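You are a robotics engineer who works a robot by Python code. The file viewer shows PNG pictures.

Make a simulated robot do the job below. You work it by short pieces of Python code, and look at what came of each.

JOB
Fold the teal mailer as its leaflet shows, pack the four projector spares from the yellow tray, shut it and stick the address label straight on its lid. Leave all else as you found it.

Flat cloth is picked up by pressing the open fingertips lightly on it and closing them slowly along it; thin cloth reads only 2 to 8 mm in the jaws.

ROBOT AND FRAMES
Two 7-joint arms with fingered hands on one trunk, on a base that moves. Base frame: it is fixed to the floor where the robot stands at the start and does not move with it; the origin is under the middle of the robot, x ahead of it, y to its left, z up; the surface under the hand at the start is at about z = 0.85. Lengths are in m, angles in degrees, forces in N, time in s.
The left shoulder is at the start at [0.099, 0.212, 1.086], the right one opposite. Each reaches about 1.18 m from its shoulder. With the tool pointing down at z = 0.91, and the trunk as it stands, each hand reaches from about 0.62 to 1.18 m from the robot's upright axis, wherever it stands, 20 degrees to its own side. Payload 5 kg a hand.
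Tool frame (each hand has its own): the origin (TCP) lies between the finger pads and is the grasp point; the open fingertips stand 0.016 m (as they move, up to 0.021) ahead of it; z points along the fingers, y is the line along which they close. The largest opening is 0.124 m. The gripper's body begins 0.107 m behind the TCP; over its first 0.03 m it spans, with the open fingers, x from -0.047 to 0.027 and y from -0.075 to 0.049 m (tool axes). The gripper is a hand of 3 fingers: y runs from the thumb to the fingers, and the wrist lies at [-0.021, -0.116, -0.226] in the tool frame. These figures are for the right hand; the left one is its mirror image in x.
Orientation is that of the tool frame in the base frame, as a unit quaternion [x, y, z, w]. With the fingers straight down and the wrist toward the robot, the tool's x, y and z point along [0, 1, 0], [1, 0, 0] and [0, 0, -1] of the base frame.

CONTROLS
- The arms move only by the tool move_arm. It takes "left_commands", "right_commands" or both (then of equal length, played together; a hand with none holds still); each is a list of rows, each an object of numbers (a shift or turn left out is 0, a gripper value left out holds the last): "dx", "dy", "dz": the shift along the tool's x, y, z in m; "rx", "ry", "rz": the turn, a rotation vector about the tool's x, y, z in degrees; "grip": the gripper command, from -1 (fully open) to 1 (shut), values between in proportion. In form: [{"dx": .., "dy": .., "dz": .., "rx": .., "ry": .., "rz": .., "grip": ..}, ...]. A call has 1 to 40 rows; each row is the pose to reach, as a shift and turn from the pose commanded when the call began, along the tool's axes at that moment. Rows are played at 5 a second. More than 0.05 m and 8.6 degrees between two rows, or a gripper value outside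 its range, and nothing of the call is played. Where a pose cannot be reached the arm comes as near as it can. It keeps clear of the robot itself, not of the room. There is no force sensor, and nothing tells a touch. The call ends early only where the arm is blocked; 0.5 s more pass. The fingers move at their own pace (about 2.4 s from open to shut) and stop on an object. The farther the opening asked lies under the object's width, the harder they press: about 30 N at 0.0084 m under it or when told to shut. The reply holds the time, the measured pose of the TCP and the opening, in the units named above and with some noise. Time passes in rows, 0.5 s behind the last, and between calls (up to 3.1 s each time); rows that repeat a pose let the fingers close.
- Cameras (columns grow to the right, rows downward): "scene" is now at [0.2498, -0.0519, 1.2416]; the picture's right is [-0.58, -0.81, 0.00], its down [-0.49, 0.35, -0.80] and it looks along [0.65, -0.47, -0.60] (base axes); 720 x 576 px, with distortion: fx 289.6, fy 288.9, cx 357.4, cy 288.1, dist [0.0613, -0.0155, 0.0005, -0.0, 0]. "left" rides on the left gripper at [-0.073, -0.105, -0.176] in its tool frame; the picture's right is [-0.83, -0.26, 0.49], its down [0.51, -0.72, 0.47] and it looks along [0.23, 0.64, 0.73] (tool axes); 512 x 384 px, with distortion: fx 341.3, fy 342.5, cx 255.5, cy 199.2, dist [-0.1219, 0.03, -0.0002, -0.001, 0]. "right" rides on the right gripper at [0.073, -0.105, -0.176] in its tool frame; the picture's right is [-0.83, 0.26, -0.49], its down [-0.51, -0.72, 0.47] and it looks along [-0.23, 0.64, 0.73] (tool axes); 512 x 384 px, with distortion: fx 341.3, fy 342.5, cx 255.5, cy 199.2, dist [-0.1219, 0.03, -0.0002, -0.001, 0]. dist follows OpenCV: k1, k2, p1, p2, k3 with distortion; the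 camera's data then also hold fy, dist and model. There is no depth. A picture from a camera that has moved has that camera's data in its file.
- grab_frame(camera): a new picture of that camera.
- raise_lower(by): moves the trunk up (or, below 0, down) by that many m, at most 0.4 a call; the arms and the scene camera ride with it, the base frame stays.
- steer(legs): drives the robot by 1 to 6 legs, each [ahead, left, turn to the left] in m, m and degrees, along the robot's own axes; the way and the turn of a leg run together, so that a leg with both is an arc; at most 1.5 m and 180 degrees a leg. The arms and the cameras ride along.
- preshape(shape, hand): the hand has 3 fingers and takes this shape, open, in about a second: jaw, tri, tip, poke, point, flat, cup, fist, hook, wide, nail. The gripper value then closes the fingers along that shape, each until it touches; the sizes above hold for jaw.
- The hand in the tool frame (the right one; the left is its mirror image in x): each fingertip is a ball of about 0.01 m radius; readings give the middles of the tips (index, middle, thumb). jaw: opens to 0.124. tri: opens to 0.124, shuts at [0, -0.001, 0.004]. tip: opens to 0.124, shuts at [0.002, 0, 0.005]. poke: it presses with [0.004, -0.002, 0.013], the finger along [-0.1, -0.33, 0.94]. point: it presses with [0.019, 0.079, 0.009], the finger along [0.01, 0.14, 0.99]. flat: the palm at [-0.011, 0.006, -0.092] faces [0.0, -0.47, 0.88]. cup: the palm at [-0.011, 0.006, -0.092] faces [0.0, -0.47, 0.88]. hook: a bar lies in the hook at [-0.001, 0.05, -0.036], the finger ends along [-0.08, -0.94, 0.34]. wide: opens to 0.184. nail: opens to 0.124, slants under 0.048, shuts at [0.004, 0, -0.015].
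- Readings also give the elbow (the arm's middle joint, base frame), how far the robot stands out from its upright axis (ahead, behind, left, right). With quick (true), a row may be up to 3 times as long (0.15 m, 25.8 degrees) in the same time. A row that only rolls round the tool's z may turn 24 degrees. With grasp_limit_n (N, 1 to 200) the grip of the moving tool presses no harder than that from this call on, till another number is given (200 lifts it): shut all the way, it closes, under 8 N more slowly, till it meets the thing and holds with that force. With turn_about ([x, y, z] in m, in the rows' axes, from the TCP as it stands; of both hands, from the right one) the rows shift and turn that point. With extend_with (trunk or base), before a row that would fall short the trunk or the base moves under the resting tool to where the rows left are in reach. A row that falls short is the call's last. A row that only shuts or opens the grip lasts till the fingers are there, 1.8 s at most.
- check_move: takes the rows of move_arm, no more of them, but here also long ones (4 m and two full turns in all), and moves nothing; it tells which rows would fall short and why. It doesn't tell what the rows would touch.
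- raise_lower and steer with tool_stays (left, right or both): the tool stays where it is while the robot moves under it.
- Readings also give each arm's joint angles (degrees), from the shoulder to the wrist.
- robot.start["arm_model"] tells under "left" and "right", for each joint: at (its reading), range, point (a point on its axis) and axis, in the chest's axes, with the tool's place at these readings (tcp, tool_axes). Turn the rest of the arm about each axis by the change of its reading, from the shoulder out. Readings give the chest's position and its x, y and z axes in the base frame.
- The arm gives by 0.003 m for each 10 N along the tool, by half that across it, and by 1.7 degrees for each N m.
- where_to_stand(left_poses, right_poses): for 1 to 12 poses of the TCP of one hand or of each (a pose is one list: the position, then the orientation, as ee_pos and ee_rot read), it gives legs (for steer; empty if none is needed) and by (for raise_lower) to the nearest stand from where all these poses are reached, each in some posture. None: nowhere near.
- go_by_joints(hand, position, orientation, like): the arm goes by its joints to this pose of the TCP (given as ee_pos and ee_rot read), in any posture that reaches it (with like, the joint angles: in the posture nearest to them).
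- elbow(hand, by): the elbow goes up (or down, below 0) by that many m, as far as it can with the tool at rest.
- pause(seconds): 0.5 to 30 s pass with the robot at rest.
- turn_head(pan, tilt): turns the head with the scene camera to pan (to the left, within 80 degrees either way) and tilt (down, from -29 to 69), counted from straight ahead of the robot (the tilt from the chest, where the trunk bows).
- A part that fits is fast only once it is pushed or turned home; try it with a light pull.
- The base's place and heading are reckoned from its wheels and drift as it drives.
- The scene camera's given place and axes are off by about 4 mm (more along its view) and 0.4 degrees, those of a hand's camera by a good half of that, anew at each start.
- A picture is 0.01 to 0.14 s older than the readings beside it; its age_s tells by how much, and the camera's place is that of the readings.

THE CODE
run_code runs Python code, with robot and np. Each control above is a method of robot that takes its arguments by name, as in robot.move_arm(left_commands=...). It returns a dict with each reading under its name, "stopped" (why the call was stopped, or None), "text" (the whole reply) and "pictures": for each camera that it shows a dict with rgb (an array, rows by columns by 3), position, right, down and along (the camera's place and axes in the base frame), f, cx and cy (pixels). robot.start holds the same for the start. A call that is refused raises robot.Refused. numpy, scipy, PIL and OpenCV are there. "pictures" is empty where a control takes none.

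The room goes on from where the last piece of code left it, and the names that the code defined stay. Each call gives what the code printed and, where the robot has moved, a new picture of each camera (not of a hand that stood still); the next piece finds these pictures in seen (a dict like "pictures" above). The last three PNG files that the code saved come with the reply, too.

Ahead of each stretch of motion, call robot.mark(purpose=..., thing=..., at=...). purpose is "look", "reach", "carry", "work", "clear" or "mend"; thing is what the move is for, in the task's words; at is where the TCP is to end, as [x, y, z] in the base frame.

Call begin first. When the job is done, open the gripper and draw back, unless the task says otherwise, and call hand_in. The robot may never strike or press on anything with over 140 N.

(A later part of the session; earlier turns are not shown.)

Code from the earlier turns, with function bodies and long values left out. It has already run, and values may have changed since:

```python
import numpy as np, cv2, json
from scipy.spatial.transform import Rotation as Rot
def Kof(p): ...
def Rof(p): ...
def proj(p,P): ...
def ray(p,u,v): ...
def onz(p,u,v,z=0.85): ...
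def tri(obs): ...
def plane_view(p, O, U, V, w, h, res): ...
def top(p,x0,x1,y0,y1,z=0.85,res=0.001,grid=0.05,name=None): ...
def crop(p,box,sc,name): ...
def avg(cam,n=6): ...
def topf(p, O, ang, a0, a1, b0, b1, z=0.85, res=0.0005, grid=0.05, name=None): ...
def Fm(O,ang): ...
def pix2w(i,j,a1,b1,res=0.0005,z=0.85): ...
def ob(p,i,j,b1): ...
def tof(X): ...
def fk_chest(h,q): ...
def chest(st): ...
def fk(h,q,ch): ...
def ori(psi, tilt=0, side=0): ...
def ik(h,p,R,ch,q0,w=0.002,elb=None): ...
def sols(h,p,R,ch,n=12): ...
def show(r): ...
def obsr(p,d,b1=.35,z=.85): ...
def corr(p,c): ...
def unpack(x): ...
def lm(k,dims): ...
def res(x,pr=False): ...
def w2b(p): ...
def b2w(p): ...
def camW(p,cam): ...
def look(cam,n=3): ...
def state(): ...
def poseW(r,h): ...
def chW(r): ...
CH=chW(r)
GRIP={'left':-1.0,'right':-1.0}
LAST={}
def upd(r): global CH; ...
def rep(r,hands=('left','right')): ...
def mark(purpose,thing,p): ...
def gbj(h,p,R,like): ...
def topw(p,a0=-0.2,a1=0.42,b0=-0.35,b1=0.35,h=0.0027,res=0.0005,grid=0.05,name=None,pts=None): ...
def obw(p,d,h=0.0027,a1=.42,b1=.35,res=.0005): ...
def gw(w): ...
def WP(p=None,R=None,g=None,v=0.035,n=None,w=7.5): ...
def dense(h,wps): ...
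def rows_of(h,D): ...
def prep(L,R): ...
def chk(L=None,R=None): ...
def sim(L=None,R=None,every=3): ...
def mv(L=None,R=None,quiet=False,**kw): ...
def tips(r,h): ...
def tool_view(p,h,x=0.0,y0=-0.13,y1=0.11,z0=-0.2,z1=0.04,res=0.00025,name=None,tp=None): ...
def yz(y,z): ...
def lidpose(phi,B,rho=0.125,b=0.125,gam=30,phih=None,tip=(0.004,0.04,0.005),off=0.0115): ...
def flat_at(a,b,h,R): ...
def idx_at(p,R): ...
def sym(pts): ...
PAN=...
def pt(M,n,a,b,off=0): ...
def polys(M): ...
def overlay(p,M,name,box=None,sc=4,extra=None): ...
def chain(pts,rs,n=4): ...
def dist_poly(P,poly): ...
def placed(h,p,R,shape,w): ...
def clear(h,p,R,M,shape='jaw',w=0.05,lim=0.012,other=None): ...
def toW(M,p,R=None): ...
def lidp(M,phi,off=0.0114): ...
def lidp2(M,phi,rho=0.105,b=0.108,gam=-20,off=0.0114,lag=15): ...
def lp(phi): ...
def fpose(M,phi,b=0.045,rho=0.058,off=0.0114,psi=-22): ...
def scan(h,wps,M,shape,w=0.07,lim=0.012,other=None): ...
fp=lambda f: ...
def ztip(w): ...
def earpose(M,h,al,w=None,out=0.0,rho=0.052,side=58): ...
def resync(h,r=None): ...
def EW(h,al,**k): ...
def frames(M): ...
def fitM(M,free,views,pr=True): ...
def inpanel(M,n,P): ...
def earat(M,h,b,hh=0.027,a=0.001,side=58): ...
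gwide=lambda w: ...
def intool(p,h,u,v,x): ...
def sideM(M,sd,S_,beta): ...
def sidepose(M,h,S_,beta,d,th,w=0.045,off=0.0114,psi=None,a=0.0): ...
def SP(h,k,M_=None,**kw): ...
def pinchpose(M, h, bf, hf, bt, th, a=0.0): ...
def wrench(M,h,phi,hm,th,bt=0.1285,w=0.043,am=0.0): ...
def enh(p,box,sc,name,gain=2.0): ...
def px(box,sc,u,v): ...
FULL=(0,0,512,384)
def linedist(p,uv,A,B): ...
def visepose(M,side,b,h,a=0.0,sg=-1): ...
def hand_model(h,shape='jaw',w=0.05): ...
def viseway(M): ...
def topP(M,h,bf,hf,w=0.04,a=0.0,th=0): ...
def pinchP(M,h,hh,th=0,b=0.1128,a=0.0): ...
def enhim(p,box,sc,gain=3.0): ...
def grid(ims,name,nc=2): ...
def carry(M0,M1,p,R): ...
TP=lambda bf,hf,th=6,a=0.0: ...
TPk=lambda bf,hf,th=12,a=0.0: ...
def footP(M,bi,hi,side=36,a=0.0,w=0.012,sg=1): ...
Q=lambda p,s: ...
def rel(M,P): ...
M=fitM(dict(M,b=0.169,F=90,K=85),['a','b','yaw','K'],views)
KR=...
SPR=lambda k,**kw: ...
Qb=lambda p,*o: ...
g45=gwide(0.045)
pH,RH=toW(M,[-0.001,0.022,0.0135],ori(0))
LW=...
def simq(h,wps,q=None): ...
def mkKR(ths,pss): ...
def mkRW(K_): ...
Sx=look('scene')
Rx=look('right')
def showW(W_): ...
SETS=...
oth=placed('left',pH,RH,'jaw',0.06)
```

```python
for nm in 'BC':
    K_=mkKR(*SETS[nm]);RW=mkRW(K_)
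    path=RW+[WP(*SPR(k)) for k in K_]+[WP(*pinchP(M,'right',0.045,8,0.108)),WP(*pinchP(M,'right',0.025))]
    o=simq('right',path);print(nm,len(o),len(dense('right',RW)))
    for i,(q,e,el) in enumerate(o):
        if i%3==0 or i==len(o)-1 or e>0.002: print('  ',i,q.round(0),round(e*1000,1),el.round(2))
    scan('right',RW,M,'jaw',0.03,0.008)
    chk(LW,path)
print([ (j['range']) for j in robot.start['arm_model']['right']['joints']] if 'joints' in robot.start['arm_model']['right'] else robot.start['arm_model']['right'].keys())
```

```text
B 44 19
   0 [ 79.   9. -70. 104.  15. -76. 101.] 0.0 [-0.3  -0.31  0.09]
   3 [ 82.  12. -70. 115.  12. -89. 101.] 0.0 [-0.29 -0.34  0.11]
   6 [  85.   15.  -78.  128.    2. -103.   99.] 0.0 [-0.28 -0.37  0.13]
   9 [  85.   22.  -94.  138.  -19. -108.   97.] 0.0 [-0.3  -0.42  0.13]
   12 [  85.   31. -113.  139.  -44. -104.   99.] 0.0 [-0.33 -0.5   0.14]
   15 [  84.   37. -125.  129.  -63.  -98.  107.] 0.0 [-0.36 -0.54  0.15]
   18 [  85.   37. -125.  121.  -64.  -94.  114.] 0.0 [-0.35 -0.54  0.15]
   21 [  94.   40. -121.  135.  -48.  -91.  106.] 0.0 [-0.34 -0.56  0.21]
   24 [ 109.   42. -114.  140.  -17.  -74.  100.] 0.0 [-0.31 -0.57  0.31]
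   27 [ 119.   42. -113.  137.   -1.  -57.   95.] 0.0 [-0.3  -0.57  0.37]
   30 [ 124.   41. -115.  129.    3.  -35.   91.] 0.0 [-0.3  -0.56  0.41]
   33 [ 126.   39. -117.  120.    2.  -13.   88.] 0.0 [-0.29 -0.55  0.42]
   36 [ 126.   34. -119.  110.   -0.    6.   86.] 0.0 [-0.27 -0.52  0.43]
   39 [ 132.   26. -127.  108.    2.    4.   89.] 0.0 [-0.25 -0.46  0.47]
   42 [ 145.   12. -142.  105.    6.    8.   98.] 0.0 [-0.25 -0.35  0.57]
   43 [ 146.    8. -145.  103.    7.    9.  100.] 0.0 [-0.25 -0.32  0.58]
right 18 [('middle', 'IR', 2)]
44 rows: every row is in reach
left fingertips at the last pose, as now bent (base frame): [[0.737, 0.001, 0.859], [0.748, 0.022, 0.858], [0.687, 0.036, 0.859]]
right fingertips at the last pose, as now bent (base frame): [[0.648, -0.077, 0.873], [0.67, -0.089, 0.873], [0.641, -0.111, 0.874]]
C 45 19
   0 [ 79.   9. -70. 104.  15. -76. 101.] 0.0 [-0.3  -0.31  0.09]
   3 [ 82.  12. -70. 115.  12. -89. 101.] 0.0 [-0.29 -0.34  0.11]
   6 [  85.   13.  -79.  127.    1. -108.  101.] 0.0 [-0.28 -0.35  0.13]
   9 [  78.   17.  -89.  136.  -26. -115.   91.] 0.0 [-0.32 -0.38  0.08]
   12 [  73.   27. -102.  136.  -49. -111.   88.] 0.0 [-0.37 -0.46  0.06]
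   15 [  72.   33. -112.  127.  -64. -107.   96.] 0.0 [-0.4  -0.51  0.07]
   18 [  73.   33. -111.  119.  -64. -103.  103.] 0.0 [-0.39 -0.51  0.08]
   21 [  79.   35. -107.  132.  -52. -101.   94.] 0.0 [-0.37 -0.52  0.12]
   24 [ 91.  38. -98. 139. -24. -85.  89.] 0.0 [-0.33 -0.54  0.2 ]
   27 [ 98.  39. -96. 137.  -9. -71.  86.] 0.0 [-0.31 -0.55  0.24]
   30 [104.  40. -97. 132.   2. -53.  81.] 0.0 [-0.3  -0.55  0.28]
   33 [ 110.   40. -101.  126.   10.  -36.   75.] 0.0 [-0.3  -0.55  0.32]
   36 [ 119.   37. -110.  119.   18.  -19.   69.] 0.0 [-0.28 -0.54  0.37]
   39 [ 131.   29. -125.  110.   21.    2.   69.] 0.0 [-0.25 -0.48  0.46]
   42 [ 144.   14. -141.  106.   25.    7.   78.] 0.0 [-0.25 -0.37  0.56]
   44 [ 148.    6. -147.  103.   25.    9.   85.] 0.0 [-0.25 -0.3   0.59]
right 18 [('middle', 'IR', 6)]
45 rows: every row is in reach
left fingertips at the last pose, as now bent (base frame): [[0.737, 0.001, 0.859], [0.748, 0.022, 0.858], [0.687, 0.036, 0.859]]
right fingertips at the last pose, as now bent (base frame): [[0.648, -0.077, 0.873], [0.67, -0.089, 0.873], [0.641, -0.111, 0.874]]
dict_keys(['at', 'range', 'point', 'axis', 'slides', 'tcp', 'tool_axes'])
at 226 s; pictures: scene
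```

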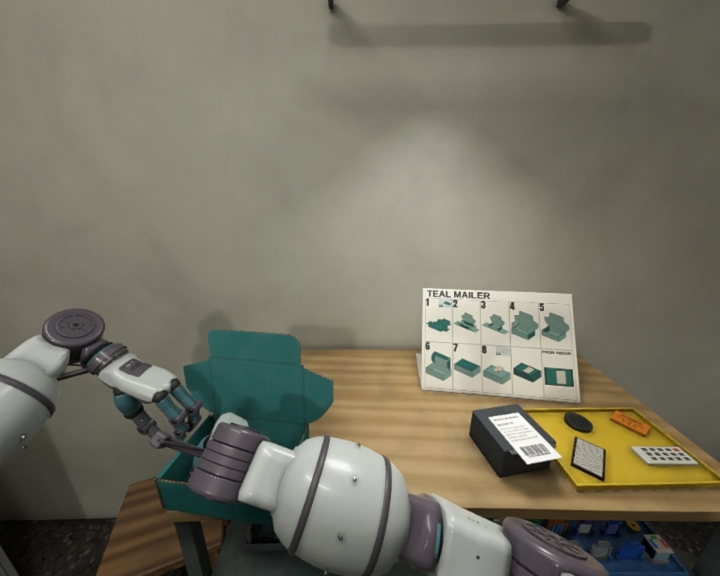

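```python
K_=mkKR(*SETS['B']);RW=mkRW(K_)
D,n=prep(LW,RW);worst=[]
for i in range(n):
    o=placed('left',*D['left'][i][:2],'jaw',0.06);me=placed('right',*D['right'][i][:2],'jaw',0.03)
    d=min(((np.linalg.norm(v[:,None,:3]-u[None,:,:3],axis=2)-v[:,None,3]-u[None,:,3]).min(),k,k2) for k,v in me.items() for k2,u in o.items())
    worst.append((round(d[0]*1000),d[1],d[2]))
print(worst)
scan('left',LW,M,'jaw',0.06,0.008)
if min(w[0] for w in worst)>12:
    mark('reach',"mailer's right side wall",RW[-1]['p'])
    r=mv(LW,RW,grasp_limit_n=200)
    Sx=look('scene');Rx=look('right');Lx=look('left')
    overlay(Sx,M,'s.png');overlay(Rx,M,'r.png',FULL,2.2);overlay(Lx,M,'l.png',FULL,2.2)
    print(rel(M,tips(r,'right')),rel(M,tips(r,'left')))
```

```text
[(41, 'index', 'middle'), (49, 'index', 'middle'), (53, 'index', 'middle'), (64, 'index', 'middle'), (80, 'index', 'index'), (97, 'index', 'index'), (117, 'index', 'index'), (142, 'index', 'index'), (169, 'index', 'index'), (195, 'index', 'index'), (222, 'index', 'index'), (241, 'index', 'index'), (261, 'index', 'index'), (282, 'index', 'index'), (303, 'index', 'index'), (300, 'index', 'thumb'), (296, 'index', 'thumb'), (278, 'index', 'thumb'), (262, 'index', 'thumb'), (252, 'index', 'thumb'), (251, 'index', 'thumb'), (249, 'index', 'cam')]
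left 19 [('middle', 'K', 6), ('middle', 'lid', 6), ('thumb', 'F', 6)]
left 20 [('index', 'base', 3), ('index', 'table', 6), ('middle', 'base', 3), ('middle', 'K', 5), ('middle', 'table', 6), ('thumb', 'base', 4), ('thumb', 'F', 6), ('thumb', 'table', 7)]
left 21 [('index', 'base', -4), ('index', 'table', -2), ('middle', 'base', -4), ('middle', 'K', 5), ('middle', 'table', -2), ('thumb', 'base', -3), ('thumb', 'F', 5), ('thumb', 'table', -1)]
t 231.1 stopped None
  left [-0.0808  0.1914  0.0184] err mm [2.3 0.9 4.9] deg [0.  0.  0.2] w 0.0599 q [55, 52, -30, 122, 40, -78, 36] elb [-0.51  0.52  0.12]
  right [-0.2056 -0.0702 -0.0638] err mm [0.1 0.1 0.5] deg [-0.1  0.   0. ] w 0.042 q [76, 41, -113, 122, -69, -85, 110] elb [-0.41 -0.56  0.11]
s.png box (130, 302, 402, 560) sc 4.264
r.png box (0, 0, 512, 384) sc 2.2
l.png box (0, 0, 512, 384) sc 2.2
[[-0.0655 -0.2388 -0.0383]
 [-0.0551 -0.2603 -0.0378]
 [-0.0914 -0.2605 -0.0961]] [[ 0.0414  0.014   0.0133]
 [ 0.0399  0.0395  0.013 ]
 [-0.0402  0.0231  0.0149]]
at 231 s; pictures: scene, right, left, s.png, r.png, l.png
```

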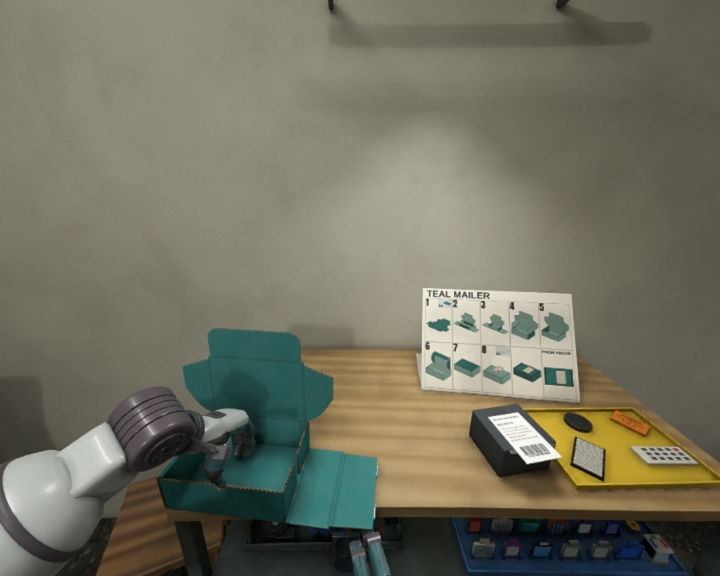

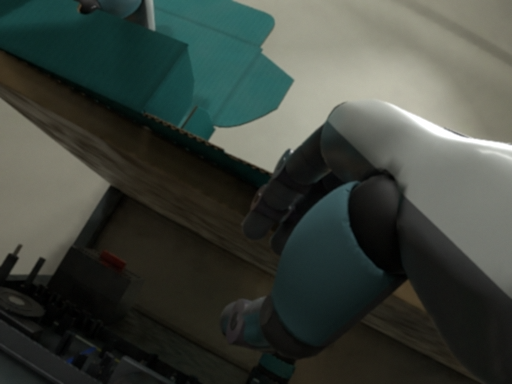

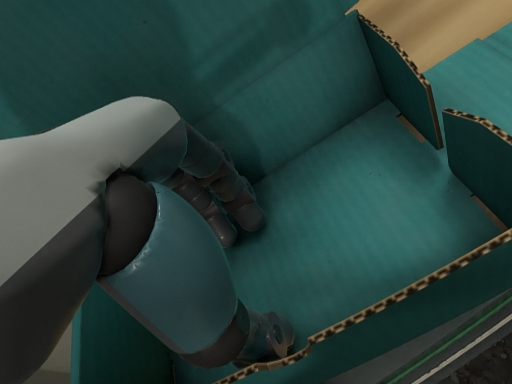

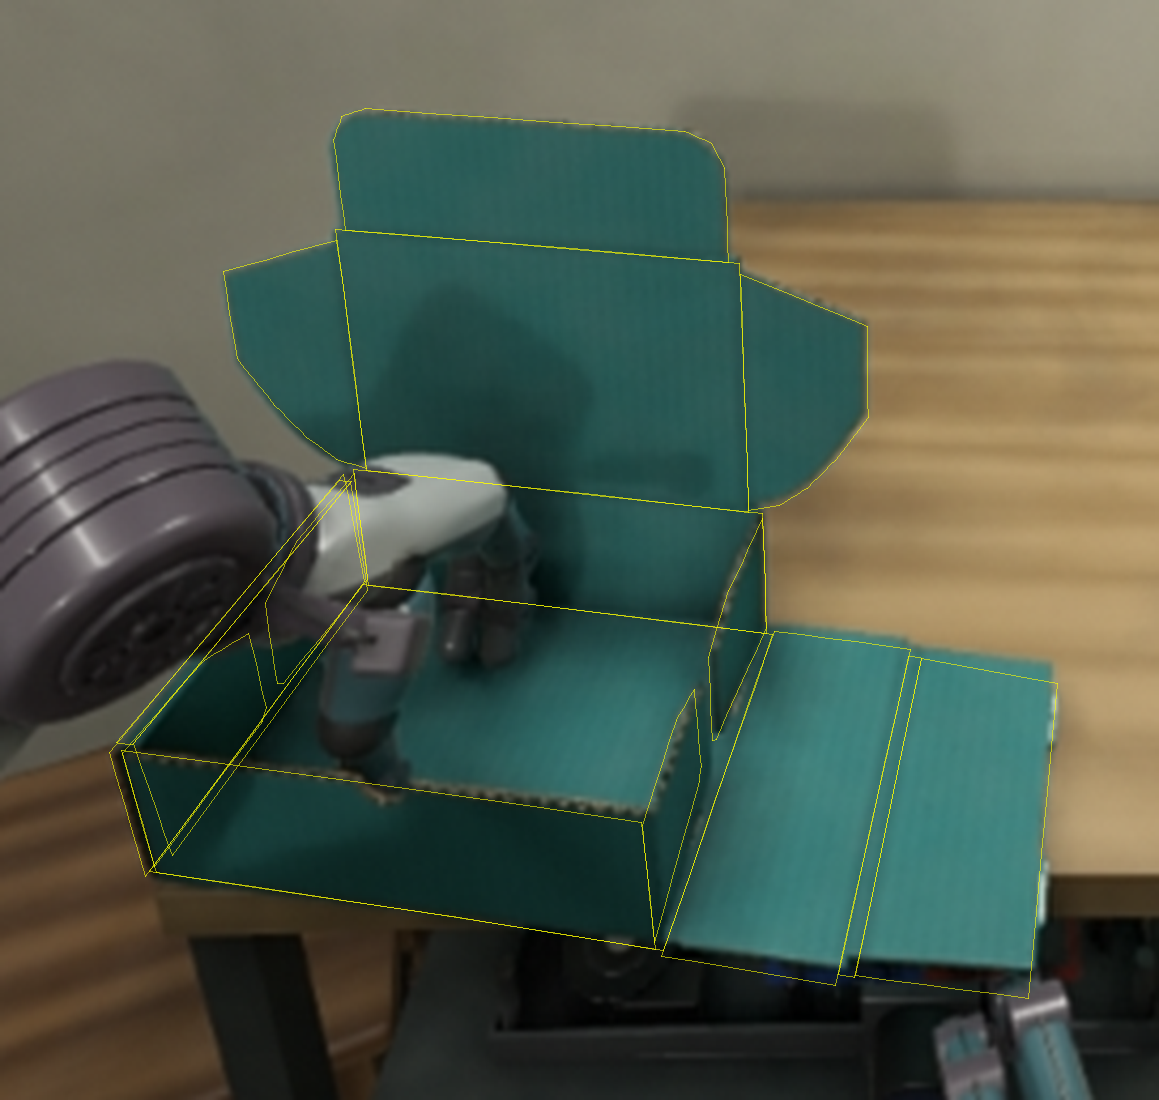

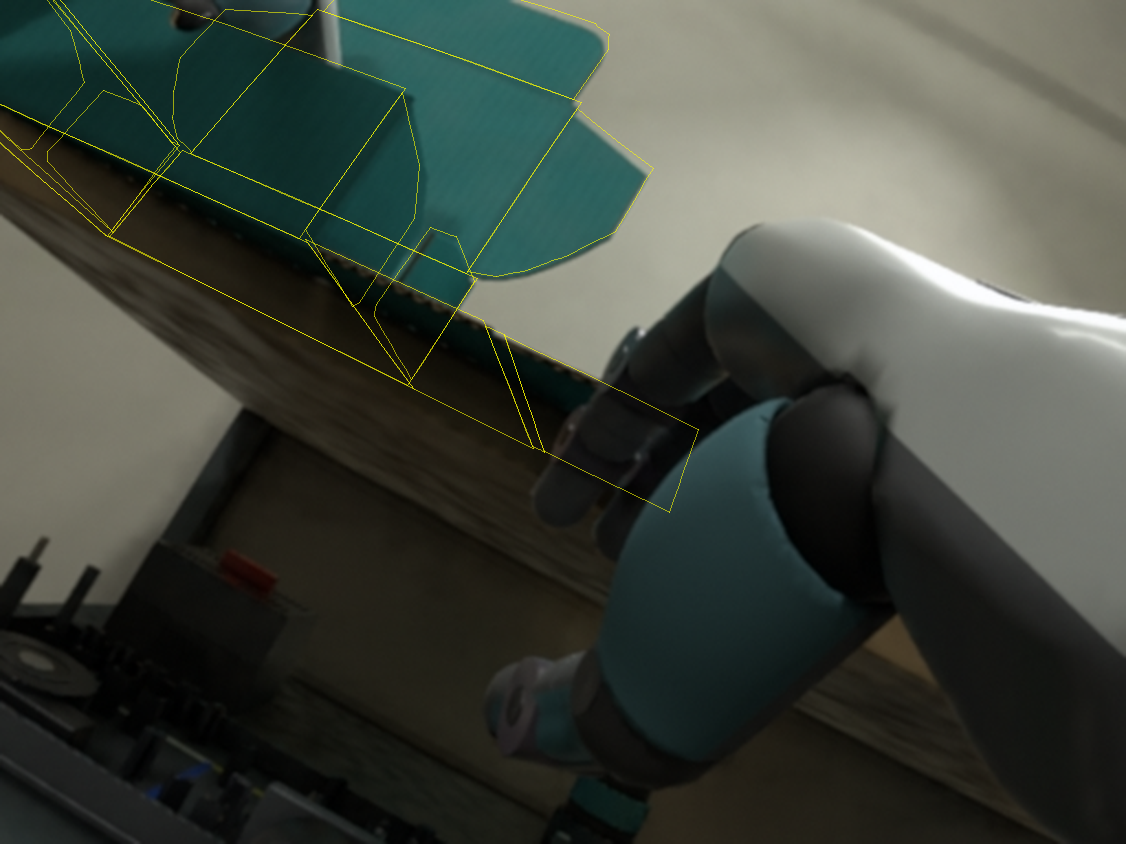

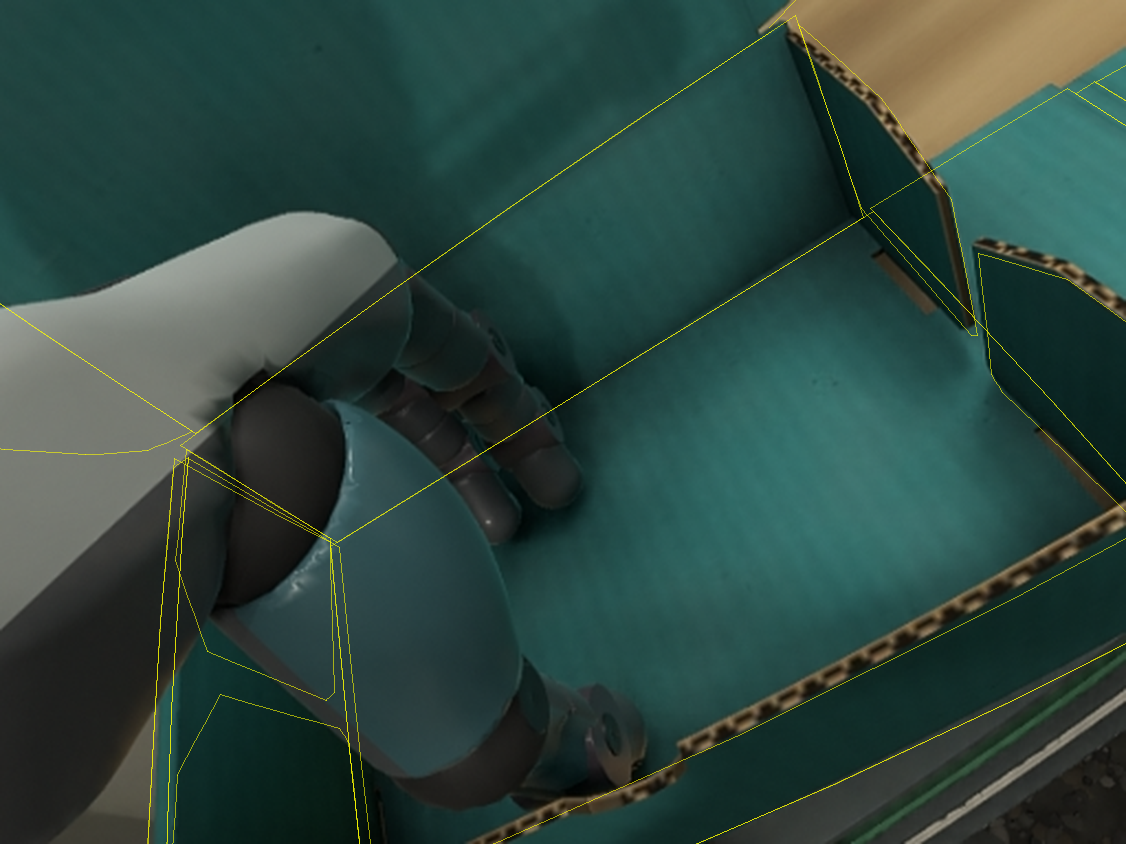

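```python
mark('work',"mailer's right side wall",SPR(K_[-1])[0])
r=mv([WP(pH+[0,0,-0.001],RH)],[WP(*SPR(k),v=0.025) for k in K_])
Sx=look('scene');Rx=look('right');Lx=look('left')
M1=sideM(M,'R',90,120)
overlay(Sx,M1,'s.png');overlay(Rx,M1,'r.png',FULL,2.2);overlay(Lx,M1,'l.png',FULL,2.2)
print(rel(M,tips(r,'right')),rel(M,tips(r,'left')))
```

```text
t 236.8 stopped None
  left [-0.0826  0.1897  0.0198] err mm [ 0.6 -0.8  7.3] deg [-0.1 -0.1  0.2] w 0.0607 q [54, 52, -30, 122, 40, -78, 36] elb [-0.51  0.51  0.12]
  right [-0.1153  0.0756  0.06  ] err mm [-0.9 -0.2  1.6] deg [ 0.1  0.  -0.1] w 0.046 q [133, 26, -129, 108, 22, 4, 70] elb [-0.25 -0.45  0.47]
s.png box (130, 302, 357, 551) sc 4.418
r.png box (0, 0, 512, 384) sc 2.2
l.png box (0, 0, 512, 384) sc 2.2
[[-0.0226 -0.0646  0.0656]
 [ 0.0017 -0.0637  0.0665]
 [-0.0146 -0.128   0.0441]] [[ 0.0398  0.0139  0.0148]
 [ 0.0397  0.0369  0.0152]
 [-0.0416  0.0215  0.0162]]
at 237 s; pictures: scene, right, s.png, r.png, l.png
```

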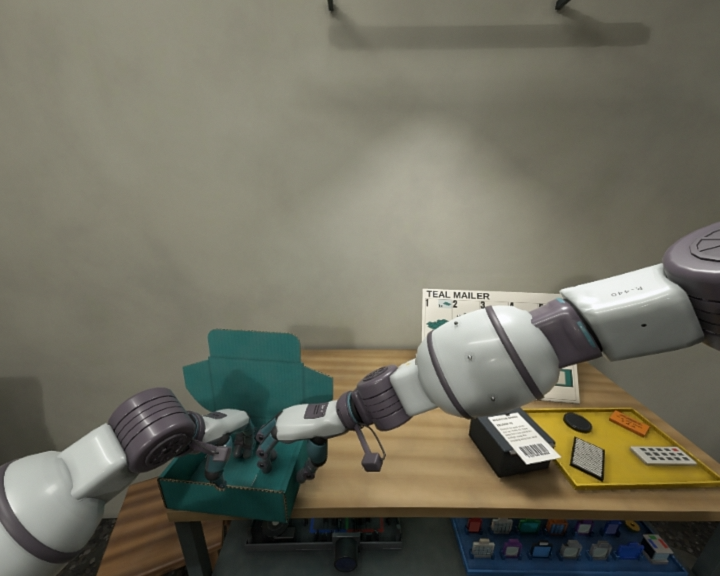

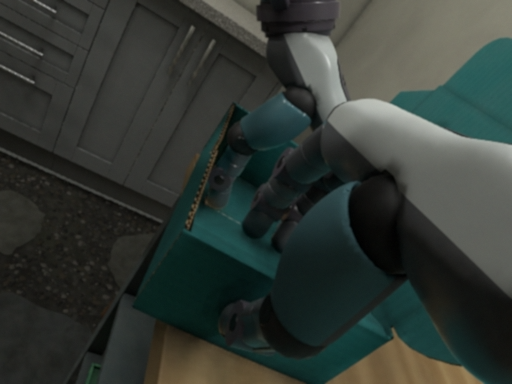

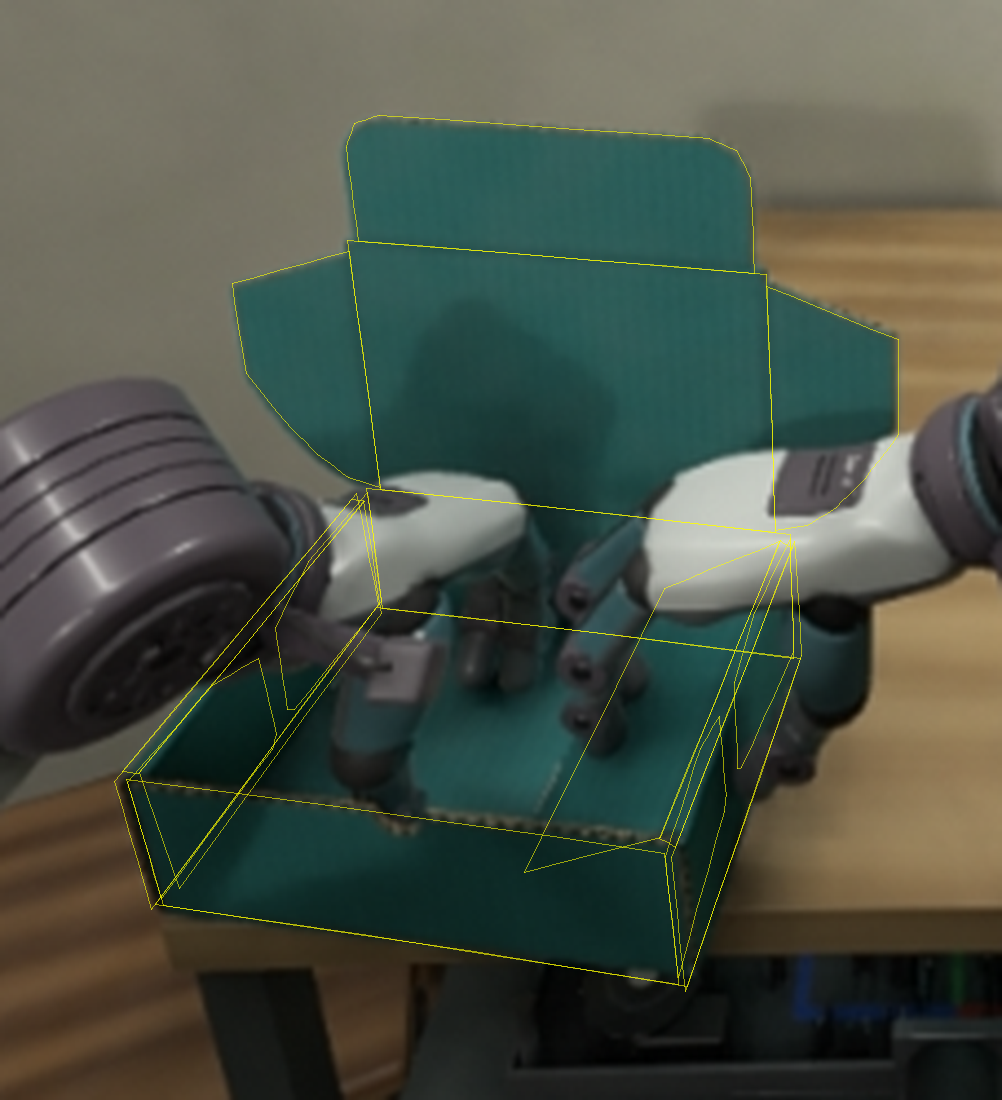

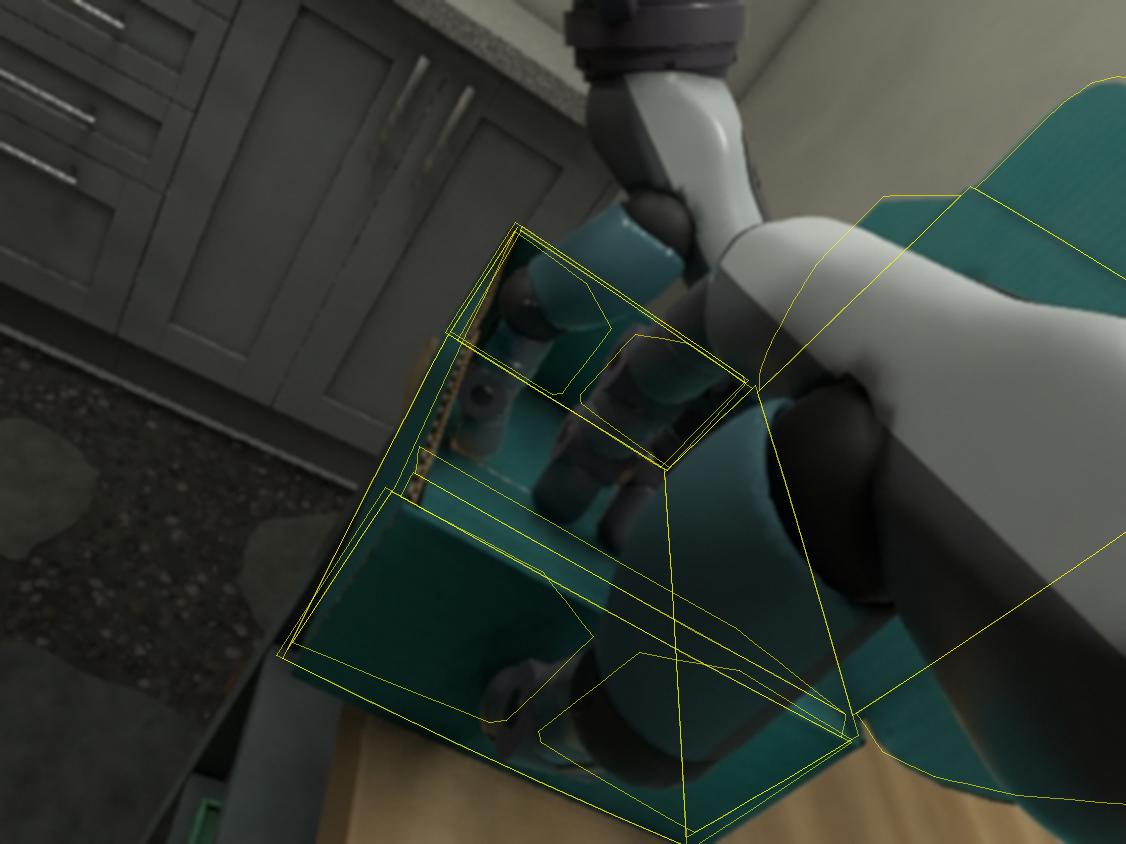

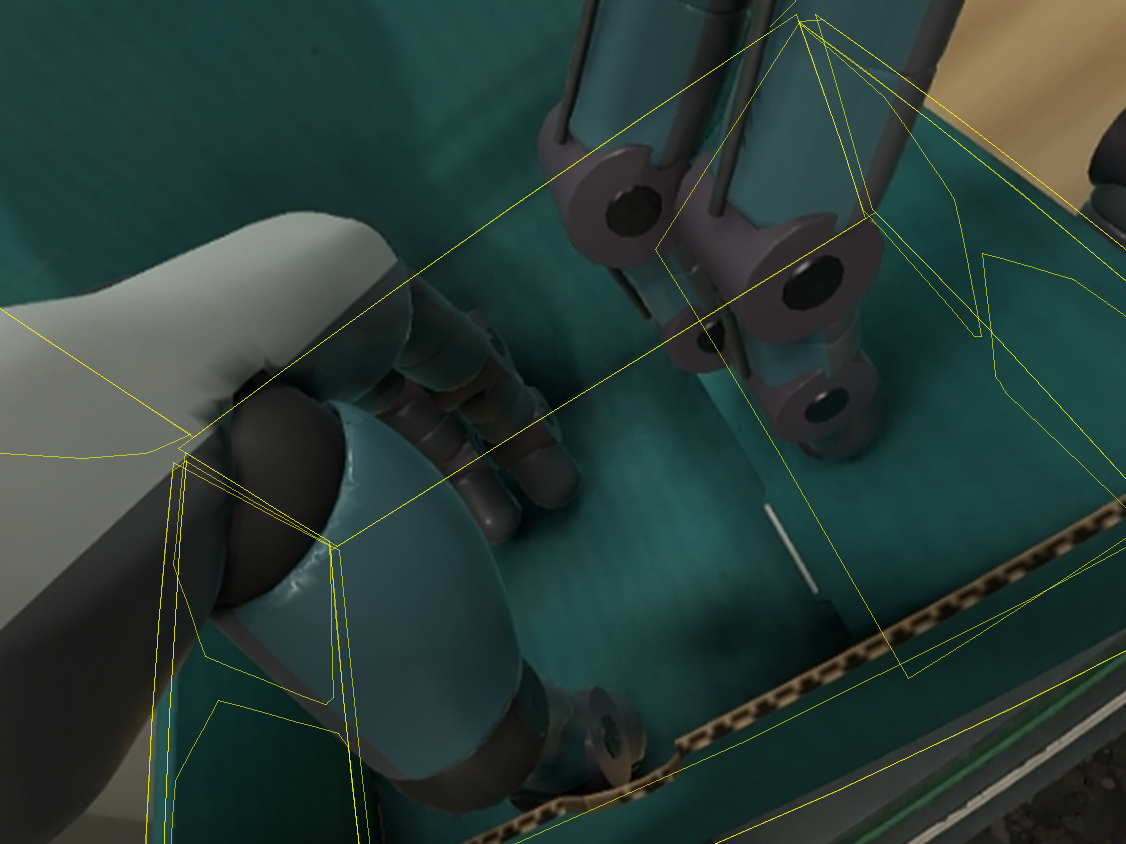

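```python
steps=[(0.0683,0.050,14,-0.007),(0.0761,0.040,8,-0.004),(0.086,0.0316,4,-0.002),(0.098,0.025,0,0)]
W_=[]
for bf,hf,th,a in steps:
    p,R,w=pinchpose(M,'right',bf,hf,0.128,th,a);W_.append(WP(p,R,g=gwide(w),n=2));print(rel(M,p),round(w,4))
pP,RP=pinchP(M,'right',0.025)
W_+= [WP(pP,RP,g=gwide(0.002),n=2),WP(n=2)]
mark('work',"mailer's right inner wall",pP)
r=mv(None,W_,grasp_limit_n=25)
Sx=look('scene');Rx=look('right');Lx=look('left')
M1=sideM(M,'R',90,180)
overlay(Sx,M1,'s.png');overlay(Rx,M1,'r.png',FULL,2.2);overlay(Lx,M1,'l.png',FULL,2.2)
print(rel(M,tips(r,'right')),rel(M,tips(r,'left')))
```

```text
[-0.0105 -0.0994  0.0474] 0.0415
[-0.0075 -0.1027  0.0413] 0.0324
[-0.0055 -0.1073  0.0351] 0.0221
[-0.0035 -0.113   0.03  ] 0.01
t 239.8 stopped None
  left [-0.0823  0.1914  0.0193] err mm [0.8 1.  6.8] deg [-0.2 -0.6  0.3] w 0.0598 q [54, 52, -30, 122, 40, -78, 36] elb [-0.51  0.52  0.12]
  right [-0.109   0.0597  0.0298] err mm [-1.8  1.9  1.8] deg [ 0.2  0.  -0.1] w 0.0298 q [148, 6, -147, 104, 24, 9, 86] elb [-0.25 -0.3   0.6 ]
s.png box (130, 301, 358, 550) sc 4.418
r.png box (0, 0, 512, 384) sc 2.2
l.png box (0, 0, 512, 384) sc 2.2
[[-0.0147 -0.0887  0.0254]
 [ 0.0099 -0.0871  0.0262]
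 [-0.0068 -0.1291  0.0278]] [[ 0.0384  0.0153  0.0154]
 [ 0.0391  0.0392  0.0137]
 [-0.0416  0.0232  0.0154]]
at 240 s; pictures: scene, right, s.png, r.png, l.png
```

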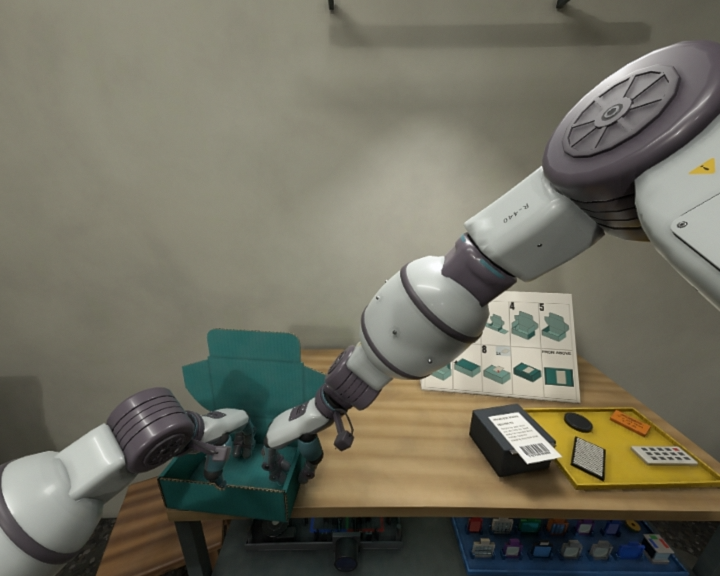

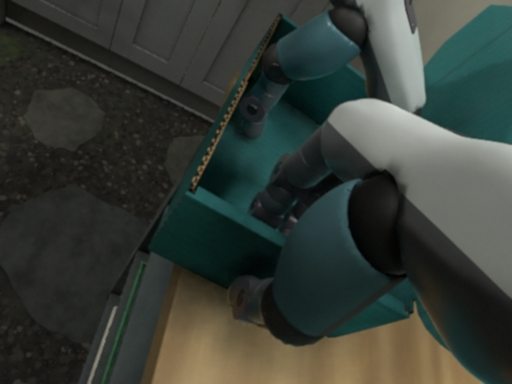

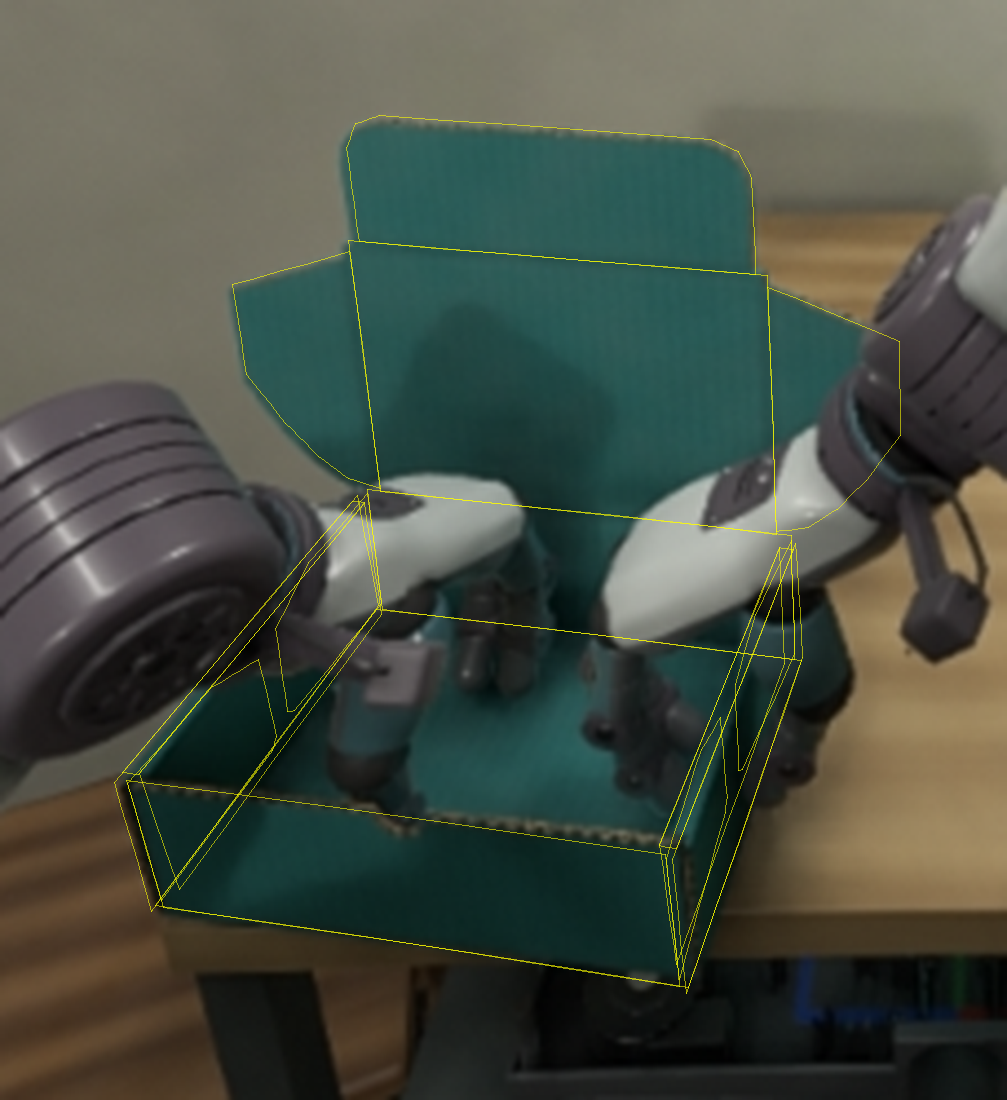

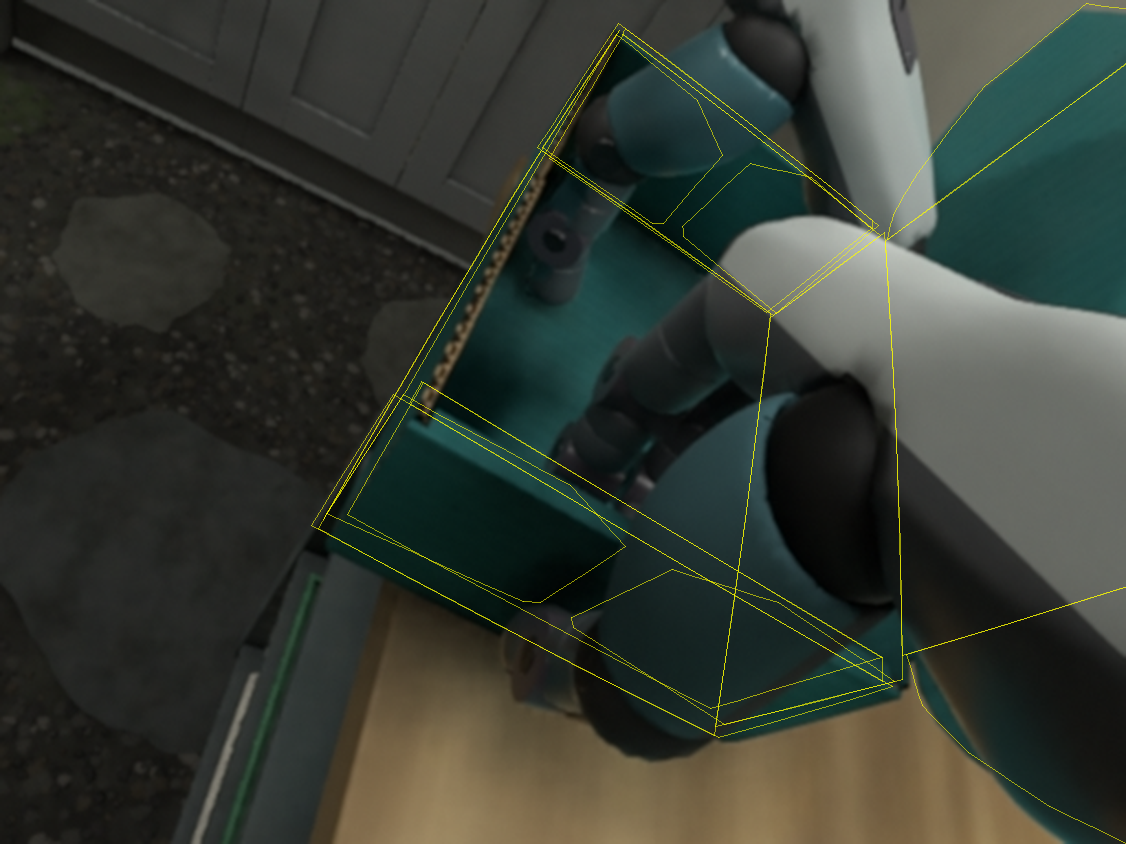

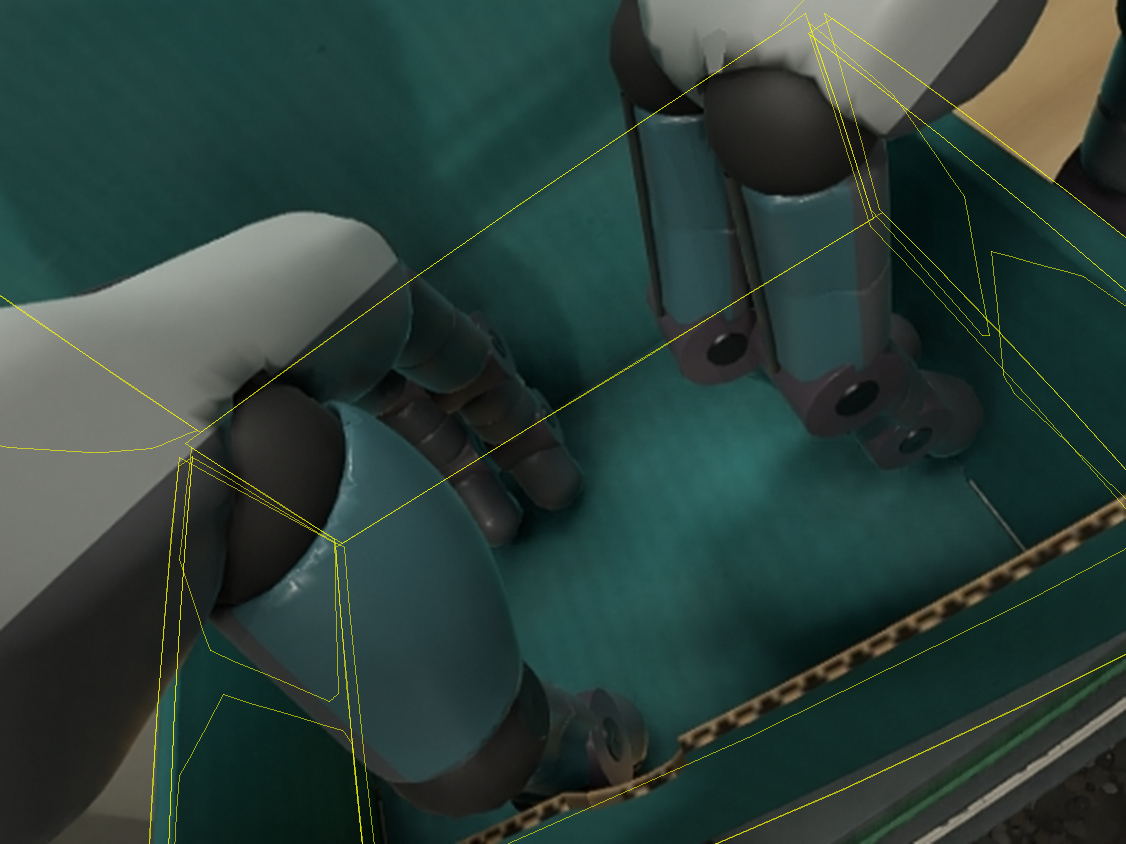

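```python
r=robot.grab_frame(camera='left');print(r['text'][:600])
Lx=look('left',4);Rx=look('right',4)
bx=(380,100,512,300);enh(Lx,bx,6,'l.png',2.2)
enh(Rx,(120,130,330,330),5,'r.png',2.2)
for u,v in [(968,480),(1024,550)]:
    for hh in (0.0027,0.005): print(rel(M,onz(Lx,*px(FULL,2.2,u,v),hh)))
```

```text
taken
[-0.0217 -0.0851  0.0027]
[-0.0227 -0.0847  0.005 ]
[-0.0439 -0.0859  0.0027]
[-0.0447 -0.0854  0.005 ]
at 240 s; pictures: l.png, r.png
```

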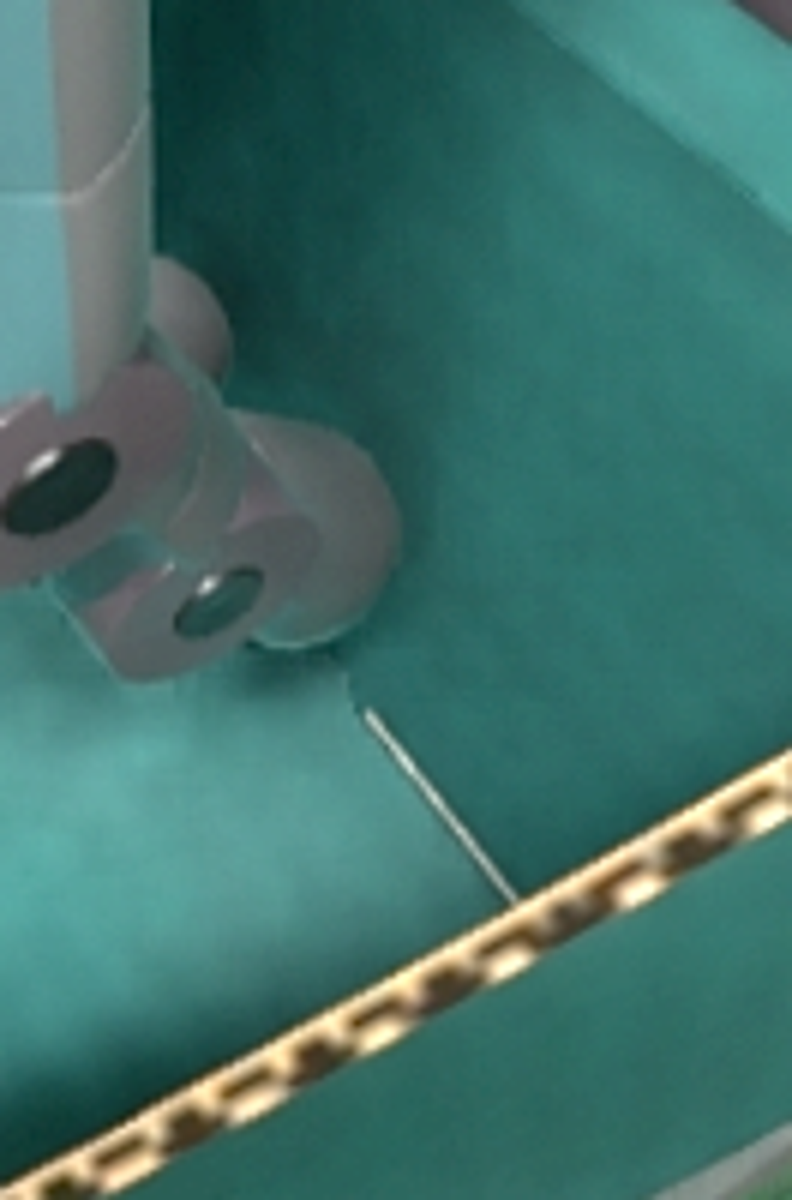

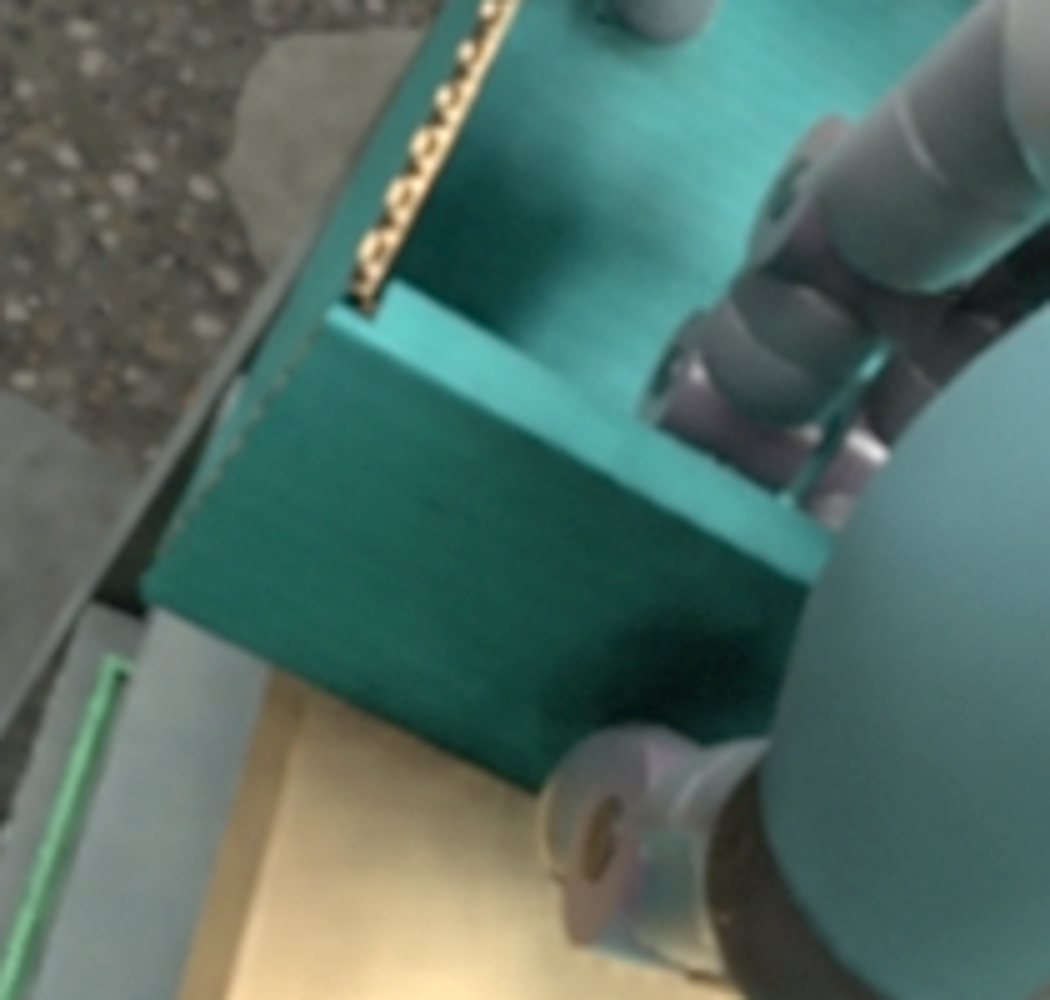

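```python
Sx=look('scene',5)
enh(Sx,(235,410,335,530),10,'s.png',1.8)
enh(Lx,(300,0,512,300),4,'l.png',2.2)
M1=dict(M,SR=90,TR=100,IR=62)
L2=dict(Lx,rgb=(np.clip(Lx['rgb']/255*2.2,0,1)**.8*255).astype(np.uint8))
overlay(L2,M1,'l2.png',(300,0,512,300),4)
```

```text
l2.png box (300, 0, 512, 300) sc 4
at 240 s; pictures: s.png, l.png, l2.png
```

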